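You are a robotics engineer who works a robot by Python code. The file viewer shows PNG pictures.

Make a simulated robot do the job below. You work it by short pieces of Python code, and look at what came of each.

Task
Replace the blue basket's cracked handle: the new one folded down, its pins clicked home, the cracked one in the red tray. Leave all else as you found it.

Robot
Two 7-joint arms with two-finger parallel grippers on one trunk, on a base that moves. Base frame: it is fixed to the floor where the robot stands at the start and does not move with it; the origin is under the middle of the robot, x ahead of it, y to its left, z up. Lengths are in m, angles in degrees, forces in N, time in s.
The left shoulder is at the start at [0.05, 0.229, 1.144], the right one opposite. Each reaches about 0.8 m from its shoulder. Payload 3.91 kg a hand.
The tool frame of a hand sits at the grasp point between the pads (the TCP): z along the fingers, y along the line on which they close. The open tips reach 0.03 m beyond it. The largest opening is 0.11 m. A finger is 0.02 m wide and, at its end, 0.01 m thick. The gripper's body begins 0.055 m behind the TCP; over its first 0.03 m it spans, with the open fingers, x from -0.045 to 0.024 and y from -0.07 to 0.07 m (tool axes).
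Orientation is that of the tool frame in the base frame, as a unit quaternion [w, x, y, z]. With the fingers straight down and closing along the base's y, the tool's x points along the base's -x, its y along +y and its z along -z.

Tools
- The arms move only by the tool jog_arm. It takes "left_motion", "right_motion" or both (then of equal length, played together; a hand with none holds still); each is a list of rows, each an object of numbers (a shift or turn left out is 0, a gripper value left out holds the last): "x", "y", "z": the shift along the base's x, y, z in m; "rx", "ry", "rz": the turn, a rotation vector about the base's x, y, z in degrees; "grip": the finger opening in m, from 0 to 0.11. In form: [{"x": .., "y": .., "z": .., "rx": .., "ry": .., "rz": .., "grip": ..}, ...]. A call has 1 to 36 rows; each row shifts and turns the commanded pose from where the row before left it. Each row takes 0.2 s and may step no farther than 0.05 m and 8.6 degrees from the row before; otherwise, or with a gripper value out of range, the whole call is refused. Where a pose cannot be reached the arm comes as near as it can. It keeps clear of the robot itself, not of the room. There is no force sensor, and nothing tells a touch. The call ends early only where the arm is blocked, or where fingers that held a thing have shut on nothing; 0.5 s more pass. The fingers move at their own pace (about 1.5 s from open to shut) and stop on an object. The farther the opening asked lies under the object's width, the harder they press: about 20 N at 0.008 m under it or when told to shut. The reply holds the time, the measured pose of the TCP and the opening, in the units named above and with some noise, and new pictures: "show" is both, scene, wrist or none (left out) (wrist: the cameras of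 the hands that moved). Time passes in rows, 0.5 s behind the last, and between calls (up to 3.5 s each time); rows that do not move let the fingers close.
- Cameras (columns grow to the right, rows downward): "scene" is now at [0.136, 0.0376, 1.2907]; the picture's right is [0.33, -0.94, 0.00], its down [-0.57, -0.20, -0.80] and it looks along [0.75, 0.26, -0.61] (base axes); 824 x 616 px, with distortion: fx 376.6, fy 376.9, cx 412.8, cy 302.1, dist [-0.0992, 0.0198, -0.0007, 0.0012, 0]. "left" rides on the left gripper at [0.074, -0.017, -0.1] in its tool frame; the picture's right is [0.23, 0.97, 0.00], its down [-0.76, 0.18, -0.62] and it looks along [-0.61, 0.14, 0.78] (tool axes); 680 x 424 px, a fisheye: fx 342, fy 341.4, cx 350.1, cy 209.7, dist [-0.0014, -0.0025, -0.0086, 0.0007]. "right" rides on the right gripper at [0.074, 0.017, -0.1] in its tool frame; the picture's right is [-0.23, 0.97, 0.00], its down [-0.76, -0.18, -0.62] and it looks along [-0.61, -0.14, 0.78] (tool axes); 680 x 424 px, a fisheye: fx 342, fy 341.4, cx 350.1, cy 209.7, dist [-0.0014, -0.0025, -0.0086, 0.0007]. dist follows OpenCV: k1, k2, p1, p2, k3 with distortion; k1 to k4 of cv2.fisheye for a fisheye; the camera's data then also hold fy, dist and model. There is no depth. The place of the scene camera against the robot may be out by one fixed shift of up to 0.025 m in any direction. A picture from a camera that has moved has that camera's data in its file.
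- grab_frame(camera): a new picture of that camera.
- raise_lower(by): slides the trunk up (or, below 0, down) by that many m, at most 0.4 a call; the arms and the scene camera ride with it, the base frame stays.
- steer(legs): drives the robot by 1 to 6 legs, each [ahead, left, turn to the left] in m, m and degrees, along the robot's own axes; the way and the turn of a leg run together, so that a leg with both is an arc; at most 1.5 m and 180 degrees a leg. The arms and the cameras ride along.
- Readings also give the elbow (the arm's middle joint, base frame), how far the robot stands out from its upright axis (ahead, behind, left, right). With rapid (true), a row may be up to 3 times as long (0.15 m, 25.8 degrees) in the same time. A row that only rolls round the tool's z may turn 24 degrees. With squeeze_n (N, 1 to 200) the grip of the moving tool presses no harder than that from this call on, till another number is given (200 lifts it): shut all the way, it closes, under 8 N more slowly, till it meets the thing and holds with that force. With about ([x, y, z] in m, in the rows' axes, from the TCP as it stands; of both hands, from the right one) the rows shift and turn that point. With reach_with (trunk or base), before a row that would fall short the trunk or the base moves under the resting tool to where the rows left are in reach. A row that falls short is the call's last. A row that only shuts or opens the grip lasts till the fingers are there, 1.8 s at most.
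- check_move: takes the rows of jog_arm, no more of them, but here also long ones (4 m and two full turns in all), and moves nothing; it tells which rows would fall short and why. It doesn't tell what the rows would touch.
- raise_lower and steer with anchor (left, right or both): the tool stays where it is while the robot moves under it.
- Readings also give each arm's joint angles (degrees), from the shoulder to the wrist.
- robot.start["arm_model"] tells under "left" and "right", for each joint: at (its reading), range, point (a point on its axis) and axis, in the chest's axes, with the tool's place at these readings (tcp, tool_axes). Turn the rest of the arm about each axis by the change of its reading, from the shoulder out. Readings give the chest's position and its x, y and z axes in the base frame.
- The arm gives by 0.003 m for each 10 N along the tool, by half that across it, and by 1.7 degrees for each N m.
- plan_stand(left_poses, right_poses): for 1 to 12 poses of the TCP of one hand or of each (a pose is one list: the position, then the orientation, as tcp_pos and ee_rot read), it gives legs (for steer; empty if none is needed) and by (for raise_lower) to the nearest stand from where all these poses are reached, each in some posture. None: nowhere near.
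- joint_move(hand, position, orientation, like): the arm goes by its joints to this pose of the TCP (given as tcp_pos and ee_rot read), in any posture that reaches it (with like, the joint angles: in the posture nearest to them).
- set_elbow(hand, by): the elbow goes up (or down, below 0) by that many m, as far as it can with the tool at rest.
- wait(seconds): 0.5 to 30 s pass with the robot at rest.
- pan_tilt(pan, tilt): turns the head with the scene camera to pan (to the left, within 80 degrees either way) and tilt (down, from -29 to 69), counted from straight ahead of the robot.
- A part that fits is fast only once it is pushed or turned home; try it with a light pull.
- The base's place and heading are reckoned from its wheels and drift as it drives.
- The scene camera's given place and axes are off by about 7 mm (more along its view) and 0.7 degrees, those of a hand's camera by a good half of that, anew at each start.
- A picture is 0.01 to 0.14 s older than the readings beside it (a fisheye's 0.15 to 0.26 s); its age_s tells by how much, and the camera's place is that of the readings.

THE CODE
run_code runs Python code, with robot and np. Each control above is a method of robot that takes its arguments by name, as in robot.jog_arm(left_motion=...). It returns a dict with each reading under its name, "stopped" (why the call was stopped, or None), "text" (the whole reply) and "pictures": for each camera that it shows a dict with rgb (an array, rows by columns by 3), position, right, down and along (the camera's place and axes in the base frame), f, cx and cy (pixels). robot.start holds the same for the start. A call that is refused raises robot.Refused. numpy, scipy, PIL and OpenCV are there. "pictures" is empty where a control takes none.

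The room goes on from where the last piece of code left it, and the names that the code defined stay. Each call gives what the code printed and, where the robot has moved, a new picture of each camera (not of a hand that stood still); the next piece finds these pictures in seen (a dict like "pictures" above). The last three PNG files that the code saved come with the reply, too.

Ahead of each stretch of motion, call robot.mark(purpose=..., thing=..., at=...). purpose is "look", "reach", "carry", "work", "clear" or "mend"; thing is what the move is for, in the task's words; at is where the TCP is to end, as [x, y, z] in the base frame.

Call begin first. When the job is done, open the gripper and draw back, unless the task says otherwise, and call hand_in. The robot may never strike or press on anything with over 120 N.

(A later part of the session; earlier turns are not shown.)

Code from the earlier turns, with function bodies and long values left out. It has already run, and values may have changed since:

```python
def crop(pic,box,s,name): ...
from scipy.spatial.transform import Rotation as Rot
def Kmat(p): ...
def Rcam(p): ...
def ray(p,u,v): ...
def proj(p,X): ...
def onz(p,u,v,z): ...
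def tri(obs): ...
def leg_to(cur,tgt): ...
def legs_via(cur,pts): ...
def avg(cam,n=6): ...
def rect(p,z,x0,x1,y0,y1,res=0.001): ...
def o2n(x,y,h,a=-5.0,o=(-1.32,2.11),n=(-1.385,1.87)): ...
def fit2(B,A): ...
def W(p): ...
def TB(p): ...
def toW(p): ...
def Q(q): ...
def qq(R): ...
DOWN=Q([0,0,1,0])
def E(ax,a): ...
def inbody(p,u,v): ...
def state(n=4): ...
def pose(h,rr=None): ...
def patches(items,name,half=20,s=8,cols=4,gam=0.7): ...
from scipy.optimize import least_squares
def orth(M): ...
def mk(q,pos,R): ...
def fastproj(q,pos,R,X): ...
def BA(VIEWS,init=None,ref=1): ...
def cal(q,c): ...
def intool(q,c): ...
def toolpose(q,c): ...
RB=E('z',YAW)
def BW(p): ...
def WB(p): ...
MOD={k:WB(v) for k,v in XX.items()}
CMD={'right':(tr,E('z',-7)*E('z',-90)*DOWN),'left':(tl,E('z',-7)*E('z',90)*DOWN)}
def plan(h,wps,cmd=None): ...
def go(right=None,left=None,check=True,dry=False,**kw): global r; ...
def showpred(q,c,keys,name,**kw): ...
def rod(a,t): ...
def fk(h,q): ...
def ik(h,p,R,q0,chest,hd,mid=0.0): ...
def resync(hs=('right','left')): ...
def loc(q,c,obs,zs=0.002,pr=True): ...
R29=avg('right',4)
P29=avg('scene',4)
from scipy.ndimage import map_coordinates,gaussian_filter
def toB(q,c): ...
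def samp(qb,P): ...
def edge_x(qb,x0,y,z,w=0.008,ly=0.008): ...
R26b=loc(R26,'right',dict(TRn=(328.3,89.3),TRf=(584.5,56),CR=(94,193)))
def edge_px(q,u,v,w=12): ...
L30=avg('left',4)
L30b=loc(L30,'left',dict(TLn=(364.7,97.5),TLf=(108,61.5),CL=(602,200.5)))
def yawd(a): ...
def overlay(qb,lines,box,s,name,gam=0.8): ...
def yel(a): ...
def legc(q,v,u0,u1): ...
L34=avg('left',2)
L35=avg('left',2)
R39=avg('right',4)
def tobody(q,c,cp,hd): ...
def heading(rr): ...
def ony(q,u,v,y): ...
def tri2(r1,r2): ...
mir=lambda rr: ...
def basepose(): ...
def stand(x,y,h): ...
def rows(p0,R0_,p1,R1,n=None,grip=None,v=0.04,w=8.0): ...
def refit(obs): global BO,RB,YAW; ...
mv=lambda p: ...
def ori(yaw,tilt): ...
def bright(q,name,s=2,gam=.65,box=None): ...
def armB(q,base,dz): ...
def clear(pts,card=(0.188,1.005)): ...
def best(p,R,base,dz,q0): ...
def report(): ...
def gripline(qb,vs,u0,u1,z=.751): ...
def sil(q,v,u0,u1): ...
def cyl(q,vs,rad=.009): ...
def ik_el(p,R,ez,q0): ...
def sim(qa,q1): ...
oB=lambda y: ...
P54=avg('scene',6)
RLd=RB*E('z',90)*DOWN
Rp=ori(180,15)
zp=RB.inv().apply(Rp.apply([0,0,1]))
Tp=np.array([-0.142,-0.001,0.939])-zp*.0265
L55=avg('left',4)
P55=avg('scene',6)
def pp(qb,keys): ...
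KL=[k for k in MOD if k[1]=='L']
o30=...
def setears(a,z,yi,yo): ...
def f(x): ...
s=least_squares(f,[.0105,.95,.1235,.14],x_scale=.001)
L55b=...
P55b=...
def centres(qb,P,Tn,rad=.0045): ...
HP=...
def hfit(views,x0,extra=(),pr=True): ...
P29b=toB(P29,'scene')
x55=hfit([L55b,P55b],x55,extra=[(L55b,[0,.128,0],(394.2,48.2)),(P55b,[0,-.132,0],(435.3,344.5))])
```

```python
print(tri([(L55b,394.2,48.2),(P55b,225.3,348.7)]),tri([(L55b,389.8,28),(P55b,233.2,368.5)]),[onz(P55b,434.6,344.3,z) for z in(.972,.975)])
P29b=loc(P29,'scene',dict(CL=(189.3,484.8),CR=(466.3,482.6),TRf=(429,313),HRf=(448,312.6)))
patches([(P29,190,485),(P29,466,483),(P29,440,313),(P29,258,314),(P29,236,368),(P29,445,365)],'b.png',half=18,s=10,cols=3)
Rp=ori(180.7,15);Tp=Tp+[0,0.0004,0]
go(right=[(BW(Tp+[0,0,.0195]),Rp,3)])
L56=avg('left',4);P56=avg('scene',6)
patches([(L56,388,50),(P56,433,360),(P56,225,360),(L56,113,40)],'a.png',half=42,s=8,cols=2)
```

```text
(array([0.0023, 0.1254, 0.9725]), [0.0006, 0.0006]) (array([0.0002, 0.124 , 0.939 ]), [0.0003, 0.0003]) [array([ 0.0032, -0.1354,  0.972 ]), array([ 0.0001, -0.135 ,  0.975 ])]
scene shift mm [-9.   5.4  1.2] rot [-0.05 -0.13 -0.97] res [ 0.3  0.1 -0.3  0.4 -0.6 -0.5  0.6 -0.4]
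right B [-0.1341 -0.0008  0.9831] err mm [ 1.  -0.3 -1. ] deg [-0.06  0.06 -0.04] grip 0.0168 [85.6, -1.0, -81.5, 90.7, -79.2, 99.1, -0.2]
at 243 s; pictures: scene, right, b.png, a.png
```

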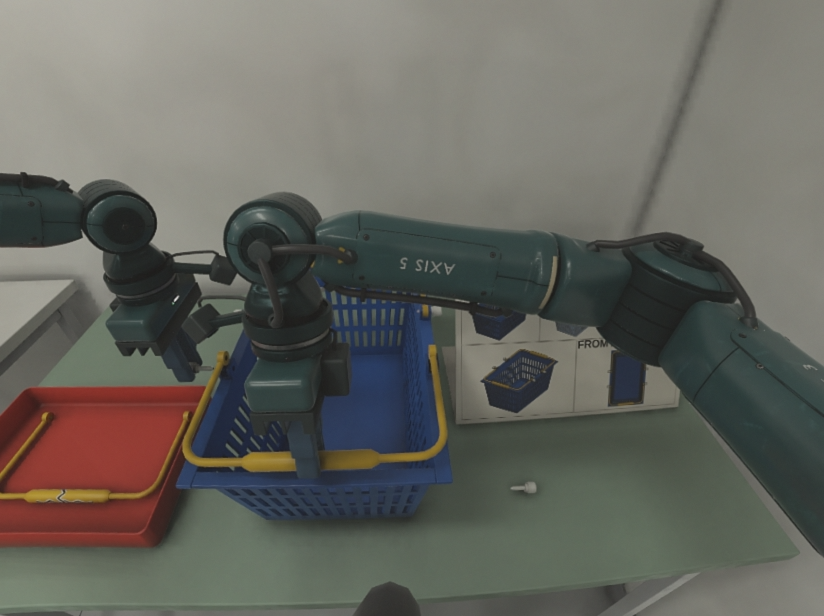

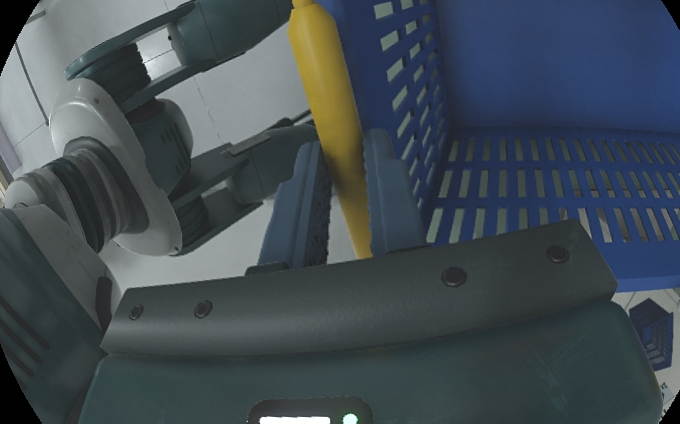

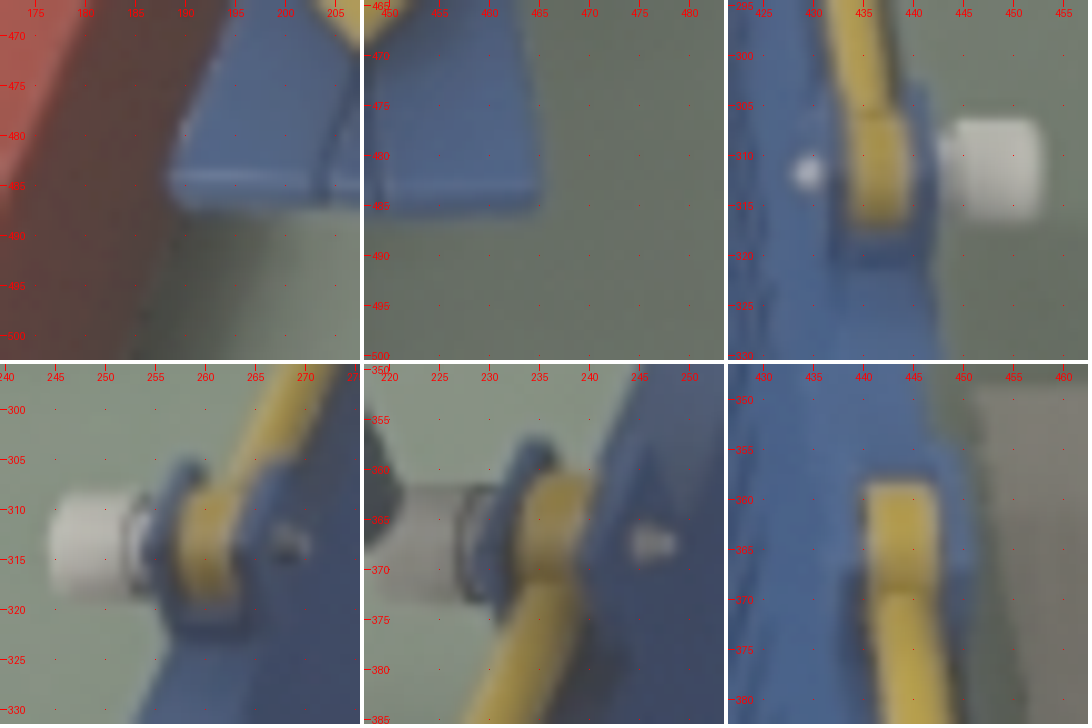

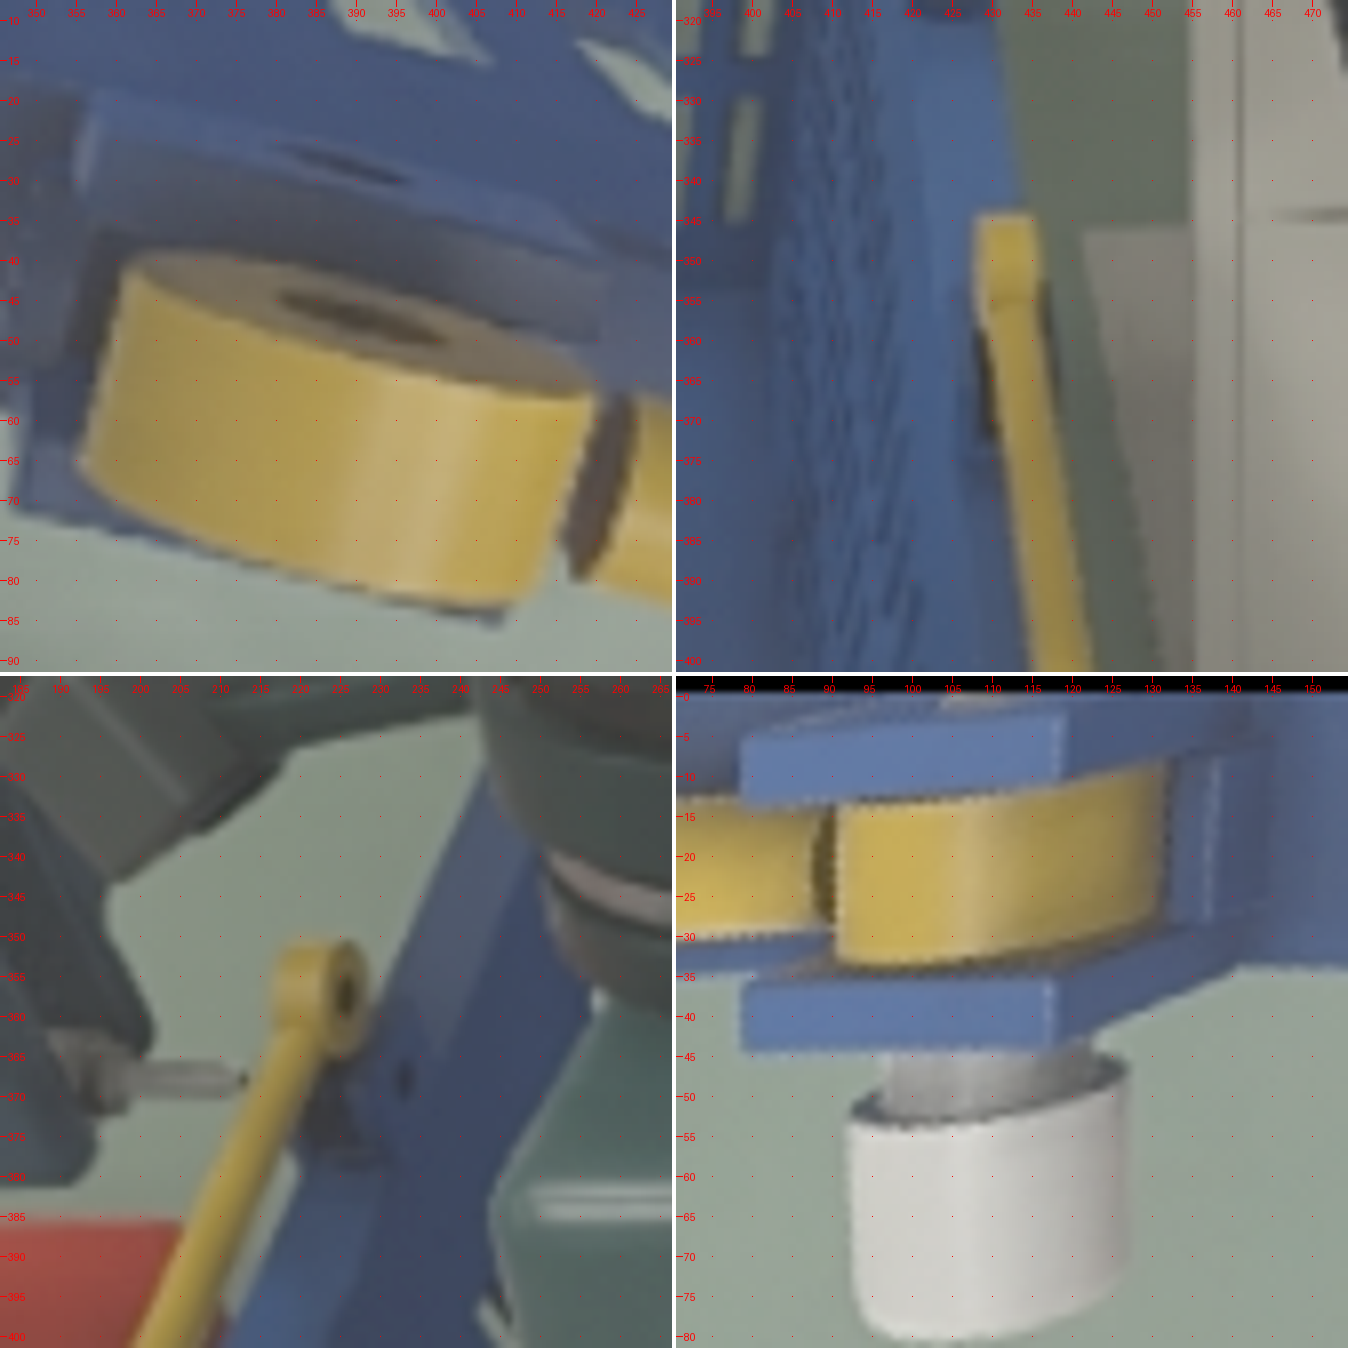

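```python
MOD['OL']=np.array([0,.1237,.9395]);MOD['OR']=np.array([0,-.1237,.9395])
L56b=loc(L56,'left',{'OL':(387.7,28),'ELno+':(346.8,71.3),'ELno-':(408,86.3),'ELfi+':(78.5,5.5),'ELfi-':(119.3,2),'ELfo+':(78.5,44.3),'ELfo-':(118.2,44.2)})
P56b=dict(P55b);P56b['rgb']=P56['rgb']
print(tri([(L56b,390.6,47.2),(P56b,225.6,357.3)]),tri([(L56b,387.7,28),(P56b,233,368)]),[onz(P56b,431.8,351.2,z) for z in(.96,.963)])
print('left pin tip',tri([(L56b,367.3,95.7),(P56b,212.8,368)]))
print('old right eye',onz(P29b,443.7,364.5,.9395))
def ring(c,rad,y): return [[c[0]+rad*np.cos(a),y,c[1]+rad*np.sin(a)] for a in np.linspace(0,2*np.pi,40)]
X=tri([(L56b,390.6,47.2),(P56b,225.6,357.3)])[0]
overlay(L56b,[ring((X[0],X[2]),.009,X[1]),ring((X[0],X[2]),.009,X[1]+.008)]+[[[-.011,y,.9486],[.011,y,.9486]] for y in(.1237,.1272,.1368,.1403)],(335,5,440,100),10,'a.png')
```

```text
left shift mm [ 0.1 -0.5  1.6] rot [ 0.01  0.01 -0.19] res [ 0.3  0.7 -0.4 -0.2  0.3 -0.4  0.3  0.1 -0.2  0.2  0.1  0.  -0.4 -0.2]
  tool in basket [0.001  0.1827 0.9626] x axis [-0.0041 -1.      0.0035] z axis [ 0.0031 -0.0035 -1.    ]
(array([0.0003, 0.1272, 0.9596]), [0.0003, 0.0003]) (array([0.0002, 0.1235, 0.9401]), [0.0001, 0.0001]) [array([ 0.0033, -0.1325,  0.96  ]), array([ 0.0003, -0.1321,  0.963 ])]
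left pin tip (array([0.0007, 0.1504, 0.9399]), [0.0002, 0.0002])
old right eye [ 0.0027 -0.1323  0.9395]
at 243 s; pictures: a.png
```

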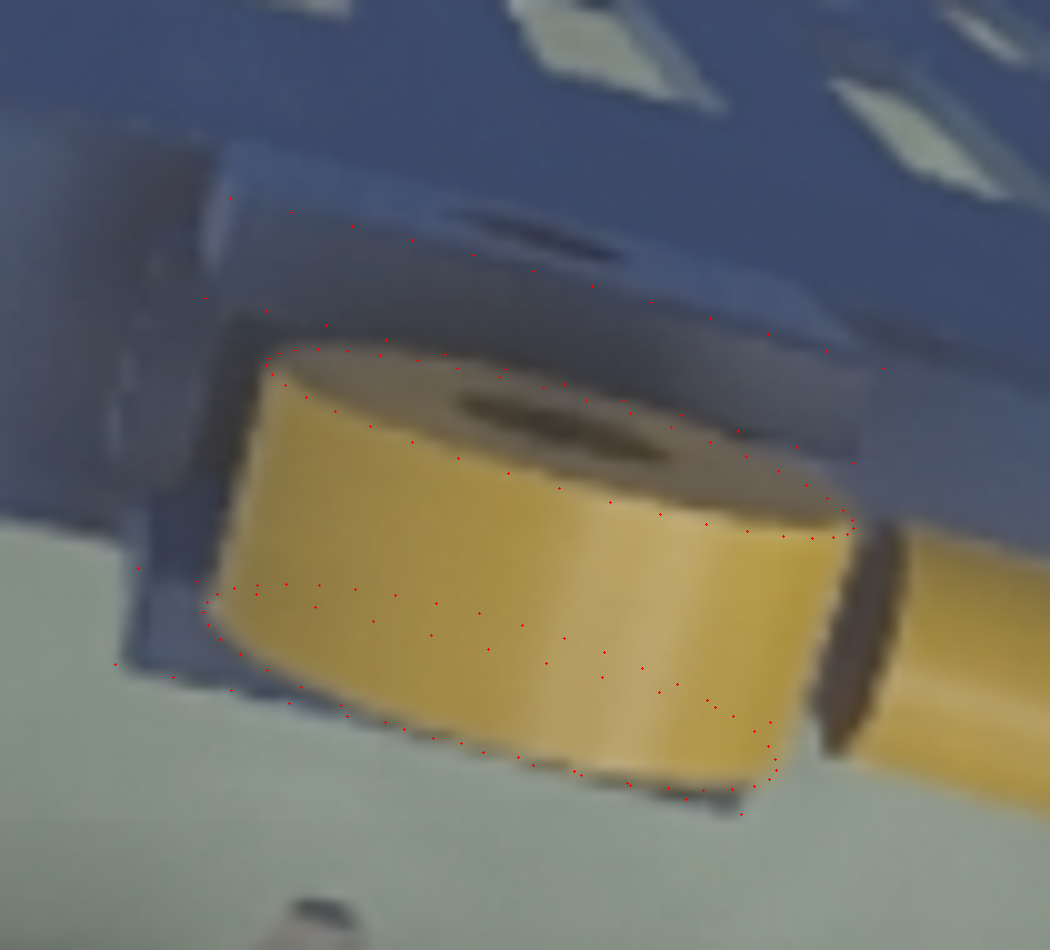

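```python
Tp=Tp+[-0.0002,0.0007,0]
go(right=[(BW(Tp+[0,0,.0185]),Rp,1),(BW(Tp+[0,0,.008]),Rp,3)])
L57=avg('left',4);P57=avg('scene',6)
patches([(L57,388,50),(P57,433,360),(P57,225,360)],'a.png',half=38,s=7,cols=3)
```

```text
right B [-0.1344 -0.0017  0.9701] err mm [ 0.7 -1.9 -2.5] deg [-0.22  0.07 -0.02] grip 0.0168 [84.6, -0.9, -82.5, 90.8, -80.2, 98.2, -0.5]
at 244 s; pictures: scene, right, a.png
```

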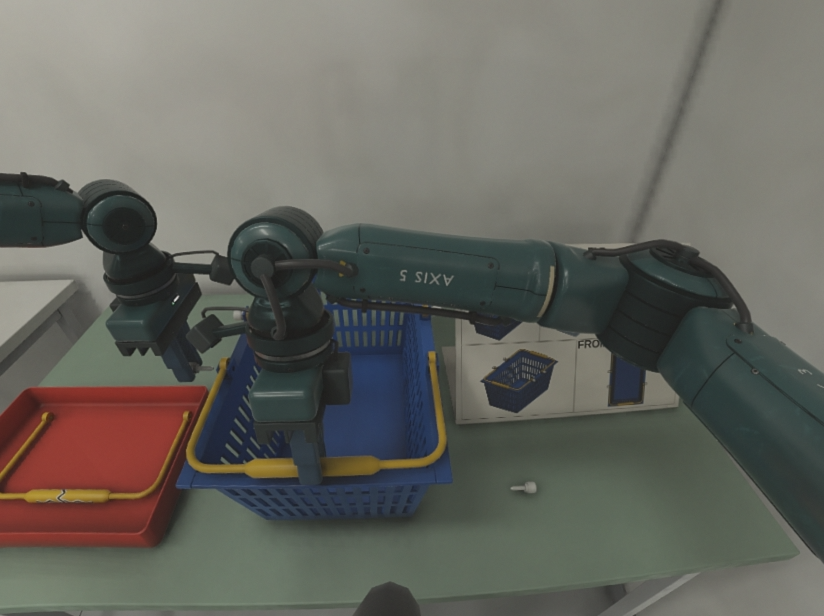

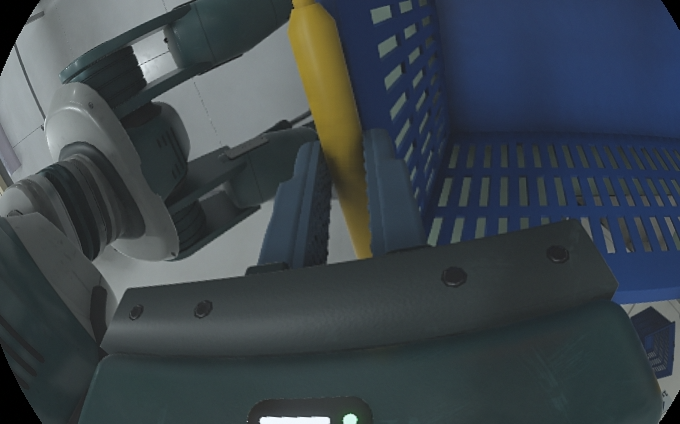

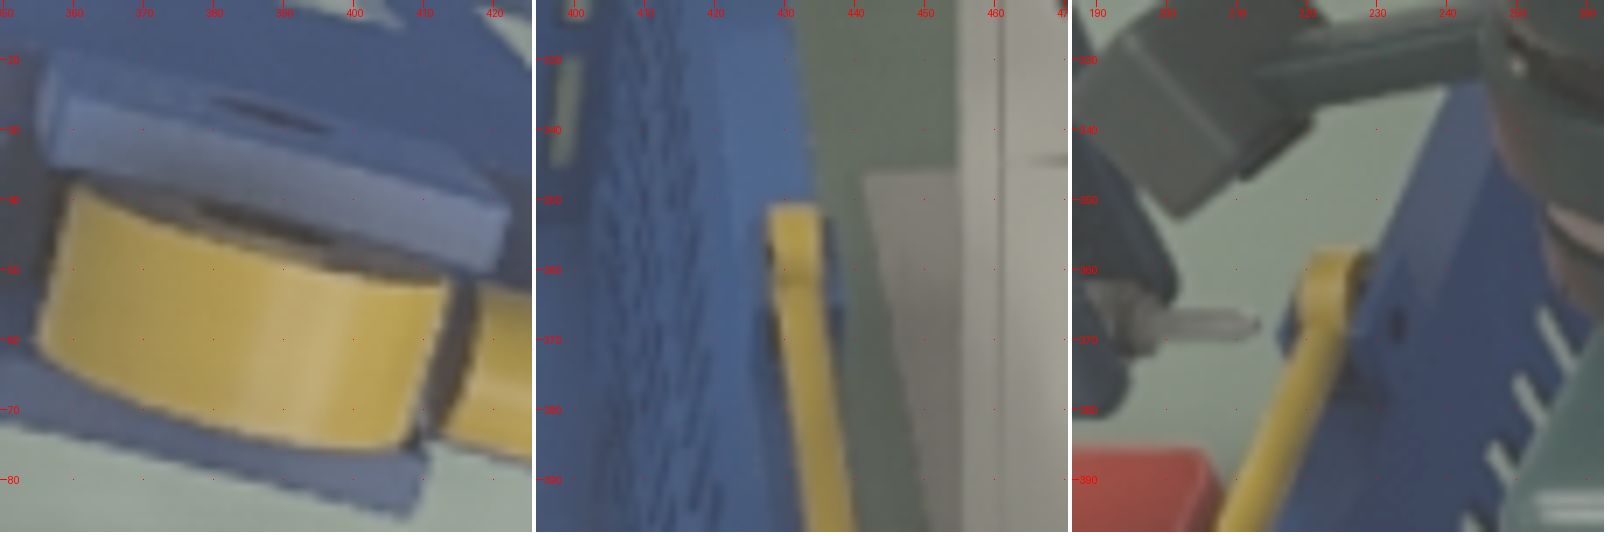

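```python
go(right=[(BW(Tp+[0,0,-.0008]),Rp,3)],left=[(BW([-0.0005,0.1765,0.9625]),RLd,3)])
L58=avg('left',4);P58=avg('scene',6)
patches([(L58,375,80),(L35,375,80),(P58,433,360),(P58,225,360)],'a.png',half=42,s=7,cols=2)
```

```text
right B [-0.1345 -0.0019  0.964 ] err mm [ 0.6 -2.1  0.2] deg [-0.26 -0.25 -0.19] grip 0.0168 [84.0, -0.9, -83.2, 90.9, -81.1, 97.6, -0.5]
left B [0.0003 0.1773 0.9611] err mm [ 0.9  0.7 -1.4] deg [-0.25 -0.07 -0.11] grip 0.0143 [-53.8, 131.3, 43.1, 105.1, 109.0, -67.6, 135.8]
at 245 s; pictures: scene, right, left, a.png
```

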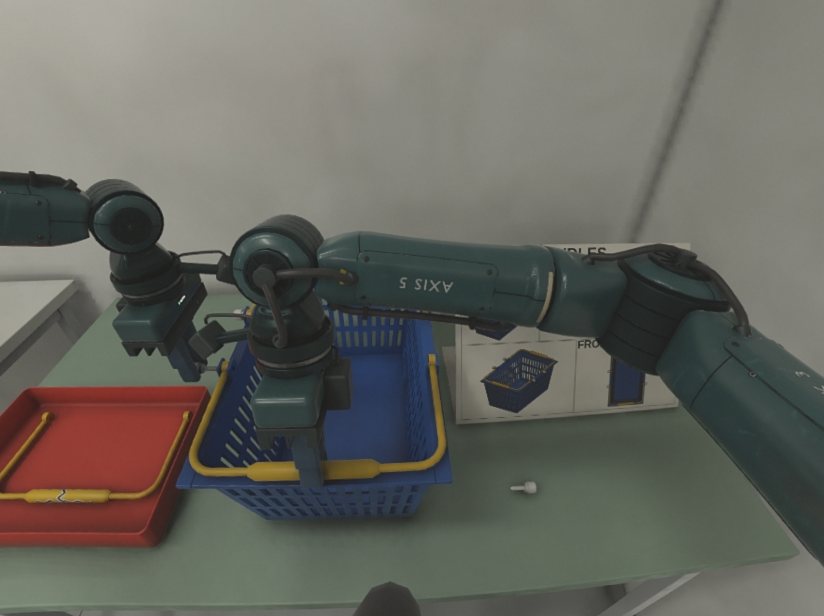

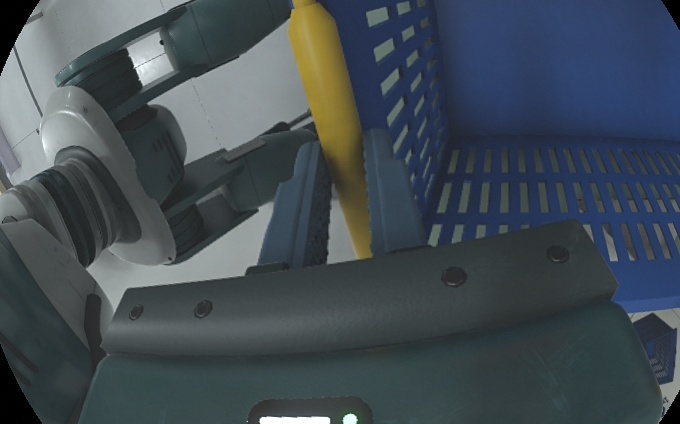

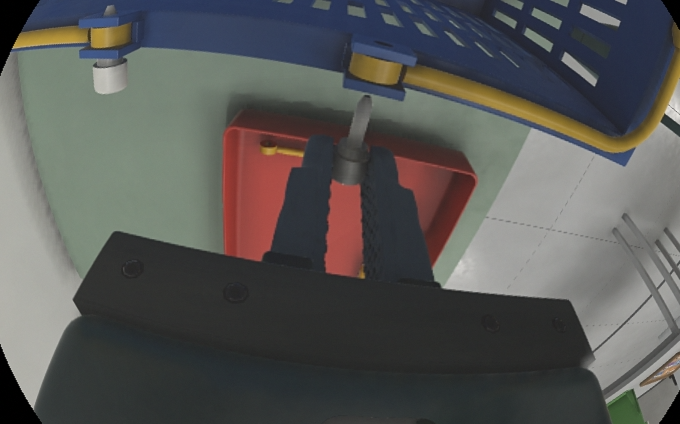

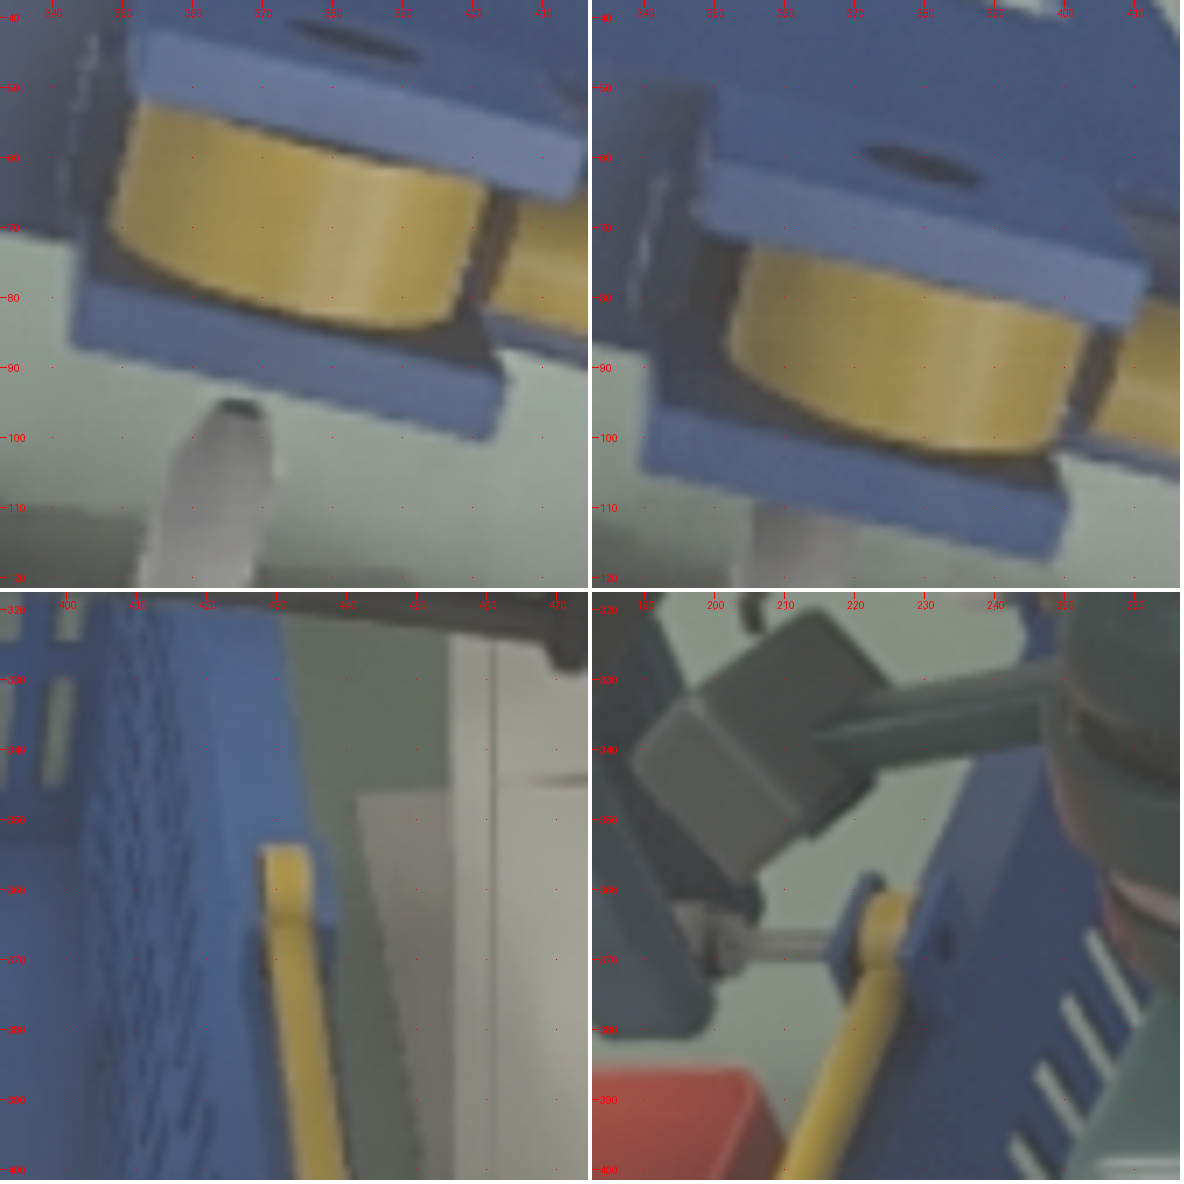

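```python
L58b=loc(L58,'left',{'OL':(383.3,43.5),'ELno+':(342.3,87),'ELno-':(402.8,100.7),'ELni-':(416.2,57.5),'HLf':(110,75.5),'TLf':(109.5,6.5),'CL':(626.5,166)})
P58b=dict(P55b);P58b['rgb']=P58['rgb']
P29b=loc(P29,'scene',dict(CL=(188.2,484.4),CR=(465.3,483),TRf=(428.3,311.7),HRf=(448.3,311.4),TLf=(270.3,313.5),HLf=(249.3,313.8),TLn=(248.2,367.5)))
print('old');hfit([L30b,P29b],[0,0,.94,0,0,0],extra=[(P29b,[0,-.132,0],(443.7,365.1)),(P29b,[0,.132,0],(237.2,367.4))])
print('new');x58=hfit([L58b,P58b],[0,0,.94,0,0,0],extra=[(P58b,[0,-.132,0],(431.3,360.5)),(P58b,[0,.132,0],(225,367.4))])
R58=avg('right',4)
for qb in(P29b,P58b):
    print([ (p[1],round(onz(qb,*u,.9395)[0],4)) for p,u,n,w in centres(qb,[np.array([-.142,y,.9395]) for y in(.1,.09,.08,-.08,-.09,-.1)],[np.array([0,1.,0])]*6)])
Rt=intool(R58,'right');cyl(R58,(40,60,100));cyl(R39,(40,60,100))
```

```text
left shift mm [0.9 1.5 0.8] rot [ 0.03 -0.1  -0.21] res [-0.3  0.2 -0.4 -0.1  0.2  0.2  0.6 -0.5 -0.   0.5  0.1 -0.3 -0.4 -0. ]
  tool in basket [0.0009 0.1769 0.9623] x axis [-0.0079 -1.      0.0027] z axis [ 0.0053 -0.0027 -1.    ]
scene shift mm [-7.9  3.5  0.4] rot [ 0.04 -0.02 -0.83] res [ 0.3  0.   0.  -0.  -0.   0.1  0.2  0.2 -0.6 -0.   0.4 -0.2 -0.4 -0.2]
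old
n 52 rms 0.44 rot [-0.35 -0.34 -0.25] rad 0.0046 extra [-0.3  0.3  2.9  0. ]
 eyeL [-0.0003  0.132   0.94  ] eyeR [-0.0014 -0.132   0.9416] grip [-0.1428  0.0006  0.94  ]
new
n 48 rms 0.48 rot [-0.66 -0.63  0.27] rad 0.0046 extra [ 0.2  0.7  3.1 -0. ]
 eyeL [-0.0002  0.1315  0.9418] eyeR [ 0.0011 -0.1325  0.9448] grip [-0.1416 -0.0012  0.9417]
[(np.float64(0.1), np.float64(-0.1422)), (np.float64(0.09), np.float64(-0.1423)), (np.float64(0.08), np.float64(-0.1424)), (np.float64(-0.08), np.float64(-0.1428)), (np.float64(-0.09), np.float64(-0.1427)), (np.float64(-0.1), np.float64(-0.1429))]
[(np.float64(0.1), np.float64(-0.1414)), (np.float64(0.09), np.float64(-0.1413)), (np.float64(0.08), np.float64(-0.1412)), (np.float64(-0.08), np.float64(-0.1398)), (np.float64(-0.09), np.float64(-0.1394)), (np.float64(-0.1), np.float64(-0.1394))]
[[289.4, 339.3, -0.5, 29.9], [295.5, 344.4, -0.5, 29.7], [307.4, 353.7, -0.8, 30.7]]
[[286.1, 337.9, -0.7, 25.0], [292.1, 343.0, -0.6, 24.7], [304.4, 352.3, -1.0, 26.2]]
at 245 s; pictures: none, as the robot has not moved
```

```python
Tq=Tp+[-0.0017,0.0013,-0.0013];Rq=RB*E('x',0.3)*RB.inv()*ori(180.2,15)
go(right=[(BW(Tq),Rq,2)])
L59=avg('left',4);P59=avg('scene',6)
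patches([(L59,375,80),(L34,360,125),(P59,433,360),(P59,225,360)],'a.png',half=42,s=7,cols=2)
P59b=dict(P55b);P59b['rgb']=P59['rgb']
print([ (p[1],round(onz(P59b,*u,.9395)[0],4)) for p,u,n,w in centres(P59b,[np.array([-.142,y,.9395]) for y in(.1,.09,.08,-.08,-.09,-.1)],[np.array([0,1.,0])]*6)])
```

```text
right B [-0.1365  0.0006  0.9647] err mm [ 0.4 -0.9  1.4] deg [-0.22 -0.32 -0.22] grip 0.0168 [83.8, -0.6, -83.1, 91.5, -81.2, 97.0, 0.2]
[(np.float64(0.1), np.float64(-0.1421)), (np.float64(0.09), np.float64(-0.1421)), (np.float64(0.08), np.float64(-0.1423)), (np.float64(-0.08), np.float64(-0.1424)), (np.float64(-0.09), np.float64(-0.1424)), (np.float64(-0.1), np.float64(-0.1422))]
at 246 s; pictures: scene, a.png
```

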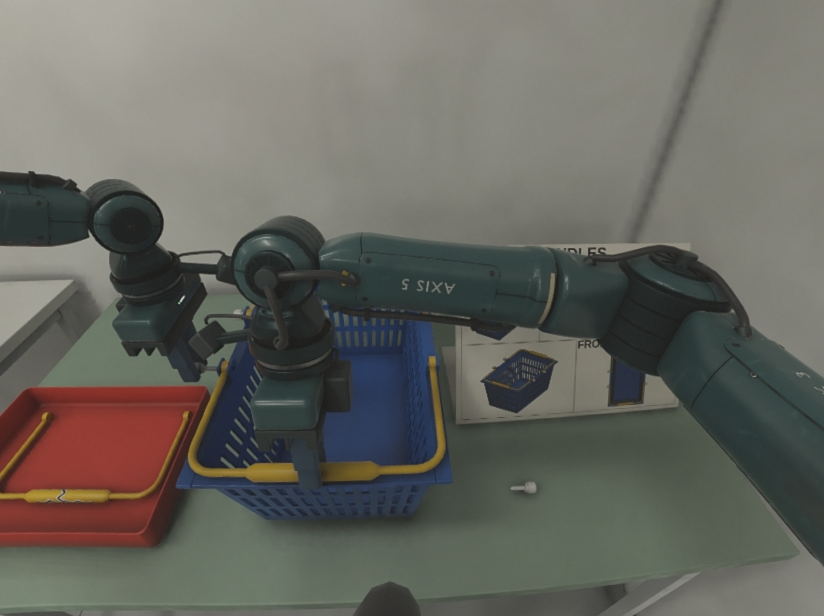

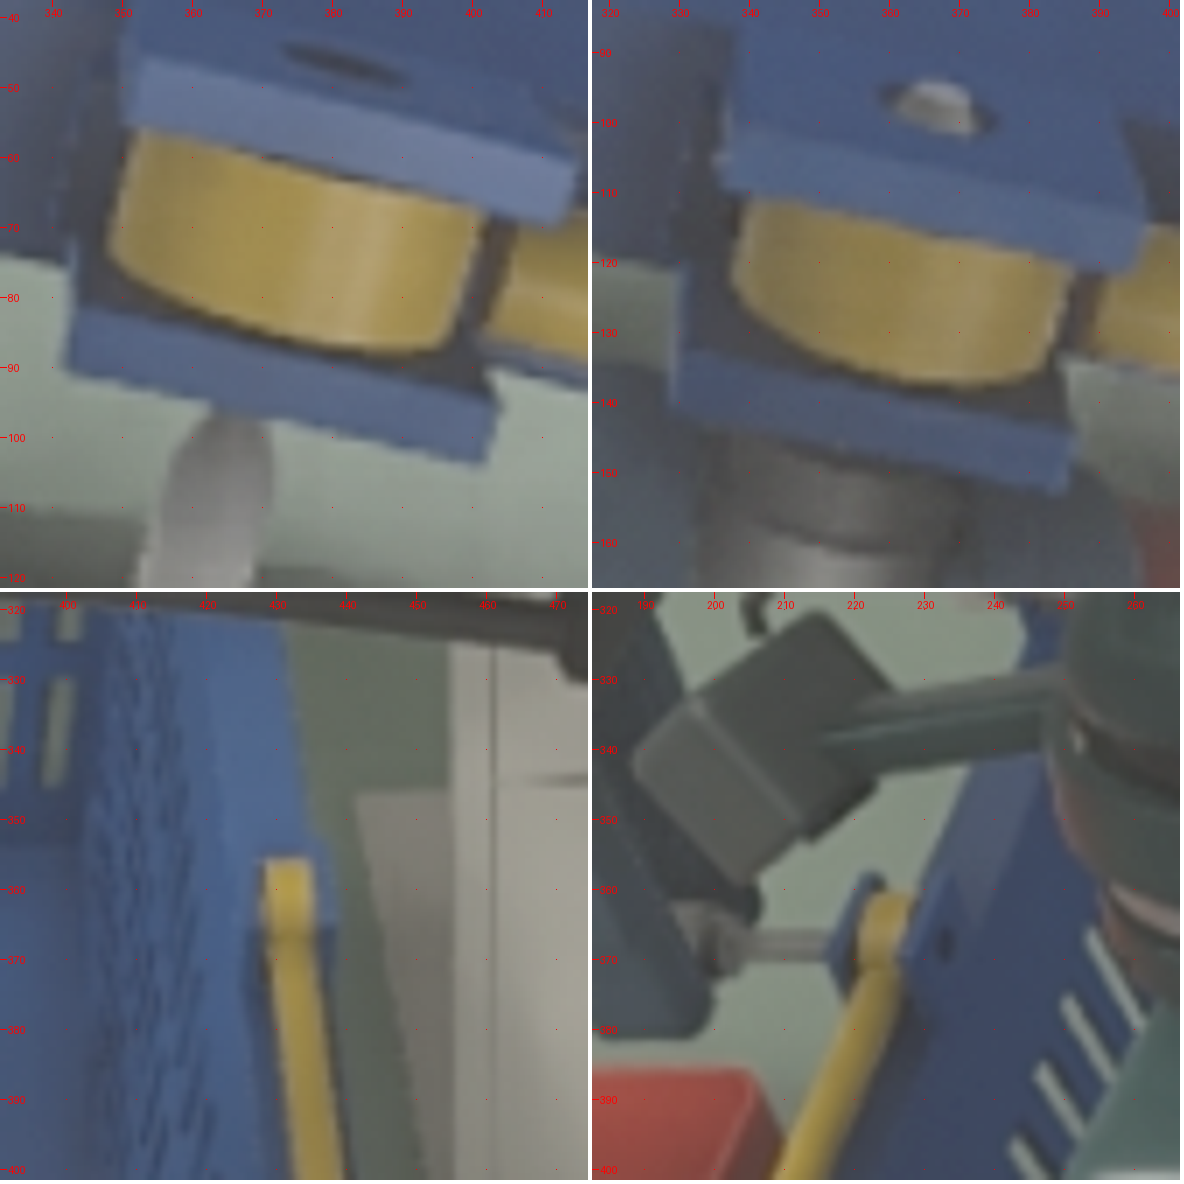

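```python
robot.mark(purpose="work", thing="left pin", at=BW([-0.0008,0.160,0.9625]).tolist())
go(left=[(BW([-0.0008,0.160,0.9625]),RLd,7)])
L60=avg('left',4);P60=avg('scene',6)
patches([(L60,360,115),(L34,360,115),(P60,433,360),(P60,225,360)],'a.png',half=45,s=7,cols=2)
```

```text
left B [0.001  0.1644 0.9617] err mm [ 2.3  4.2 -0.8] deg [ 0.07 -0.25 -0.11] grip 0.0143 [-54.3, 133.6, 43.6, 105.4, 109.5, -66.8, 138.0]
at 248 s; pictures: scene, left, a.png
```

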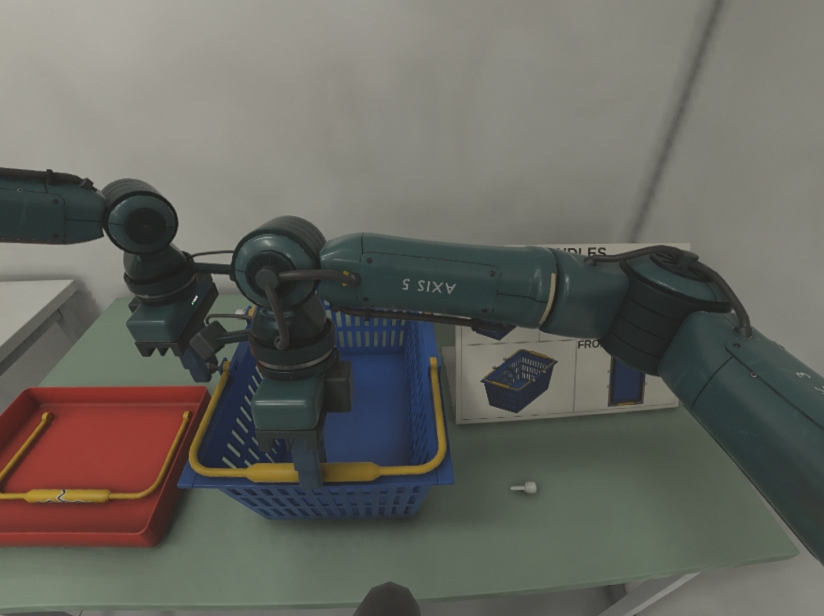

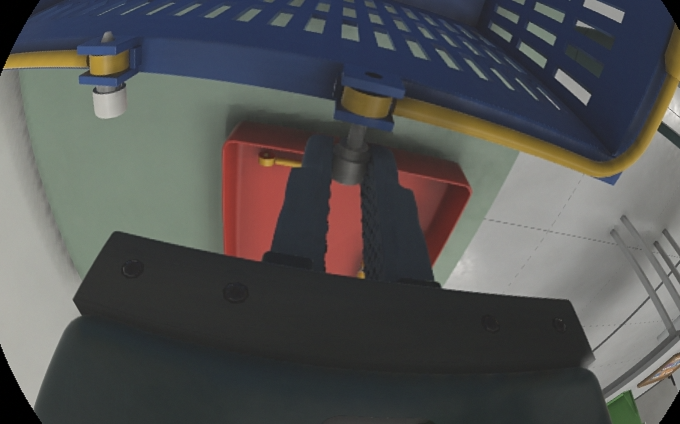

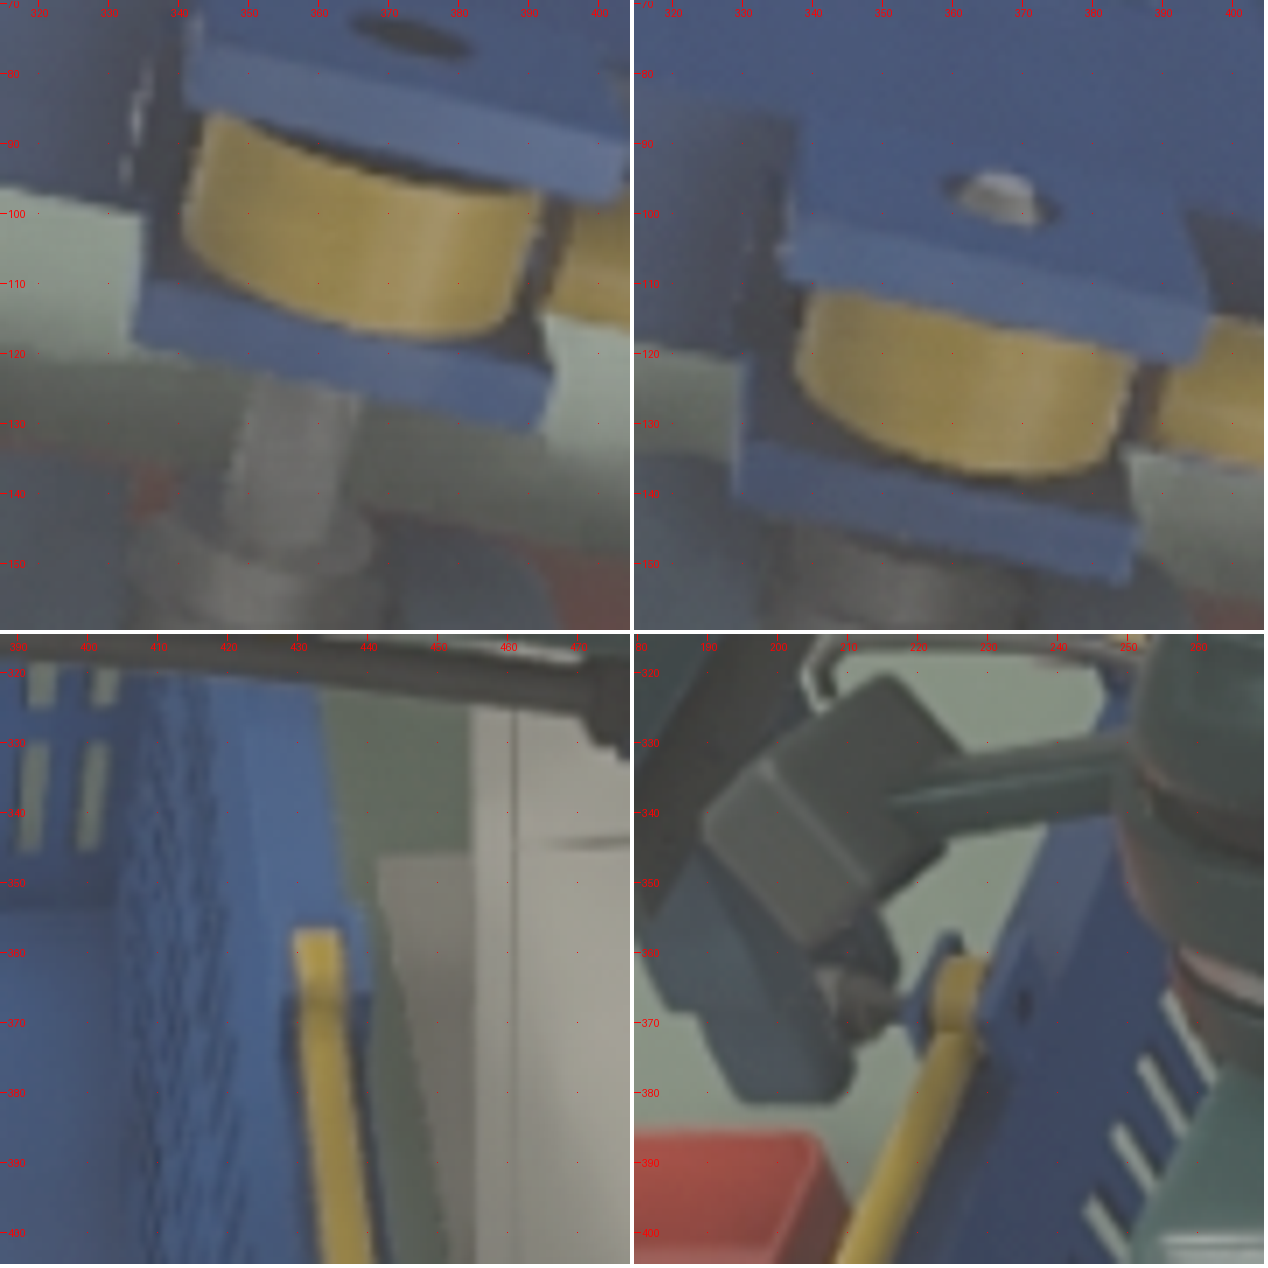

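```python
P60b=dict(P55b);P60b['rgb']=P60['rgb']
hp=onz(P60b,530.5,487.5,.749);tp_=onz(P60b,510.5,488.5,.749);print(hp,tp_)
robot.mark(purpose="clear", thing="new handle", at=BW(Tq-zp*.04).tolist())
go(right=[(BW(Tq+[0,0,.001]),None,1),(None,None,1,0.03),(BW(Tq-zp*.02),None,2)])
robot.mark(purpose="reach", thing="right pin", at=BW([hp[0],hp[1],0.772]).tolist())
def orr(t): return ori(180,t)
go(right=[(BW([-0.125,-0.03,1.015]),orr(12),2),(BW([-0.11,-0.19,1.015]),orr(5),4),(BW([-0.095,hp[1]+.015,0.96]),orr(0),3,0.034),(BW([hp[0],hp[1],0.86]),orr(0),3),(BW([hp[0],hp[1]-.001,0.805]),orr(0),3)])
R61=avg('right',4);L61=avg('left',4);P61=avg('scene',6)
patches([(R61,345,115),(L61,360,115),(P61,433,360),(P61,225,360)],'a.png',half=50,s=6,cols=2)
```

```text
[-0.0802 -0.2832  0.749 ] [-0.0796 -0.2527  0.749 ]
right B [-0.1317 -0.0004  0.9816] err mm [-0.  -1.8 -1. ] deg [-0.08 -0.09  0.18] grip 0.0296 [85.5, -0.9, -81.5, 90.3, -79.4, 98.7, -0.4]
right B [-0.0801 -0.2853  0.8033] err mm [ 0.  -1.1 -1.7] deg [ 0.09  0.08 -0.27] grip 0.0339 [69.1, 48.6, -93.2, 111.3, -109.9, 77.7, -27.4]
at 253 s; pictures: scene, right, a.png
```

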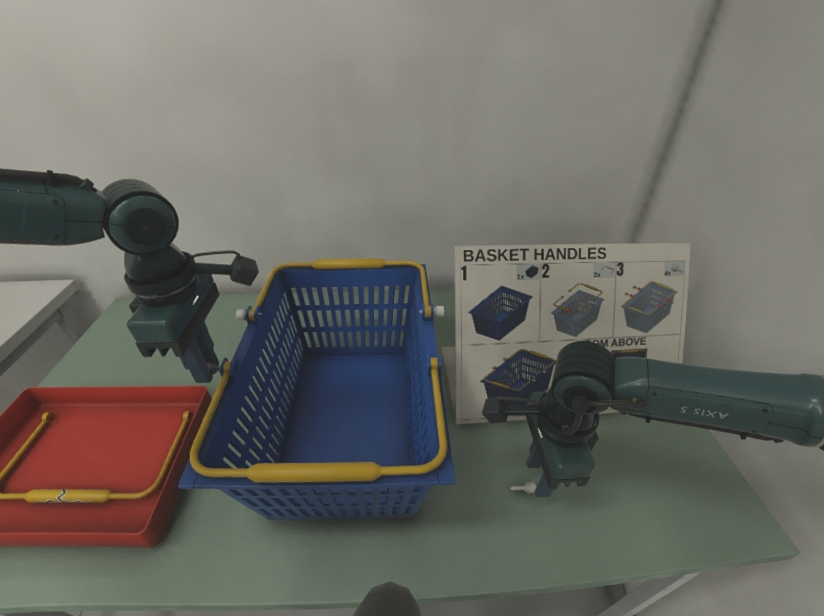

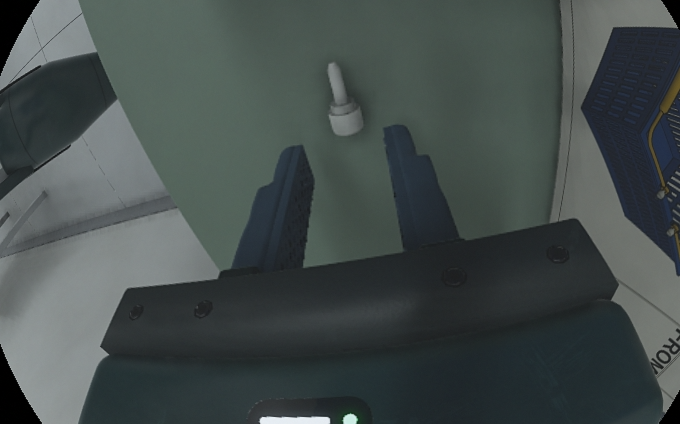

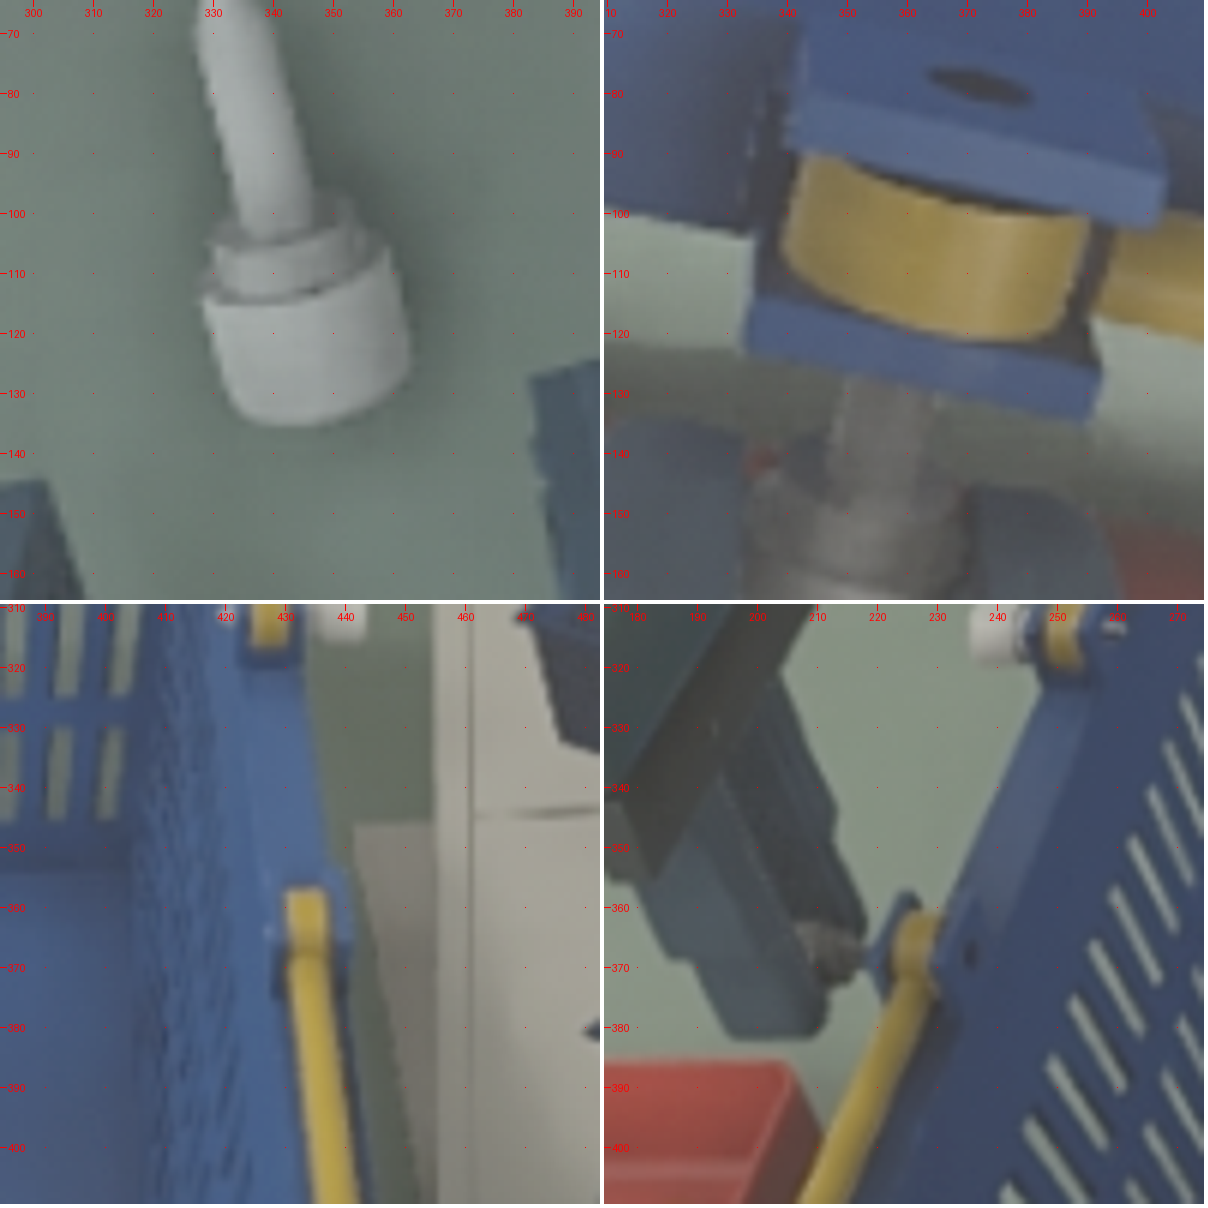

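```python
Rt=intool(R61,'right');a=onz(Rt,331.3,63.7,.0555);b=onz(Rt,345.3,118.5,.0555);print(a,b,np.linalg.norm(a-b),WB(toolpose(R61,'right')[0]))
yaw=-np.degrees(np.arctan2(a[1]-b[1],a[0]-b[0]));print(yaw)
c=WB(CMD['right'][0]);gp=np.array([c[0]+b[1],c[1]+(a[0]+b[0])/2+.0154-.0328,0.7725]);print(gp)
Rk=ori(180+np.clip(yaw,-3,3),0)
go(right=[(BW(gp+[0,0,.015]),Rk,2,0.028),(BW(gp),Rk,2),(None,None,1),(None,None,1,0.0)])
R62=avg('right',3)
patches([(R62,340,135),(R29,340,135)],'a.png',half=60,s=6,cols=2)
patches([(P61,178,486),(P61,453,481),(P61,249,314),(P61,430,311)],'b.png',half=18,s=10,cols=4)
```

```text
[0.0347 0.0006 0.0555] [0.0058 0.0004 0.0555] 0.028876832767337157 [-0.0803 -0.2864  0.8062]
-0.30299648083017566
[-0.0798 -0.2814  0.7725]
right B [-0.0792 -0.2818  0.7717] err mm [ 0.5 -0.5 -0.8] deg [0.01 0.16 0.19] grip 0.0143 [65.9, 46.6, -94.7, 107.7, -113.1, 74.5, -27.8]
at 255 s; pictures: scene, right, a.png, b.png
```

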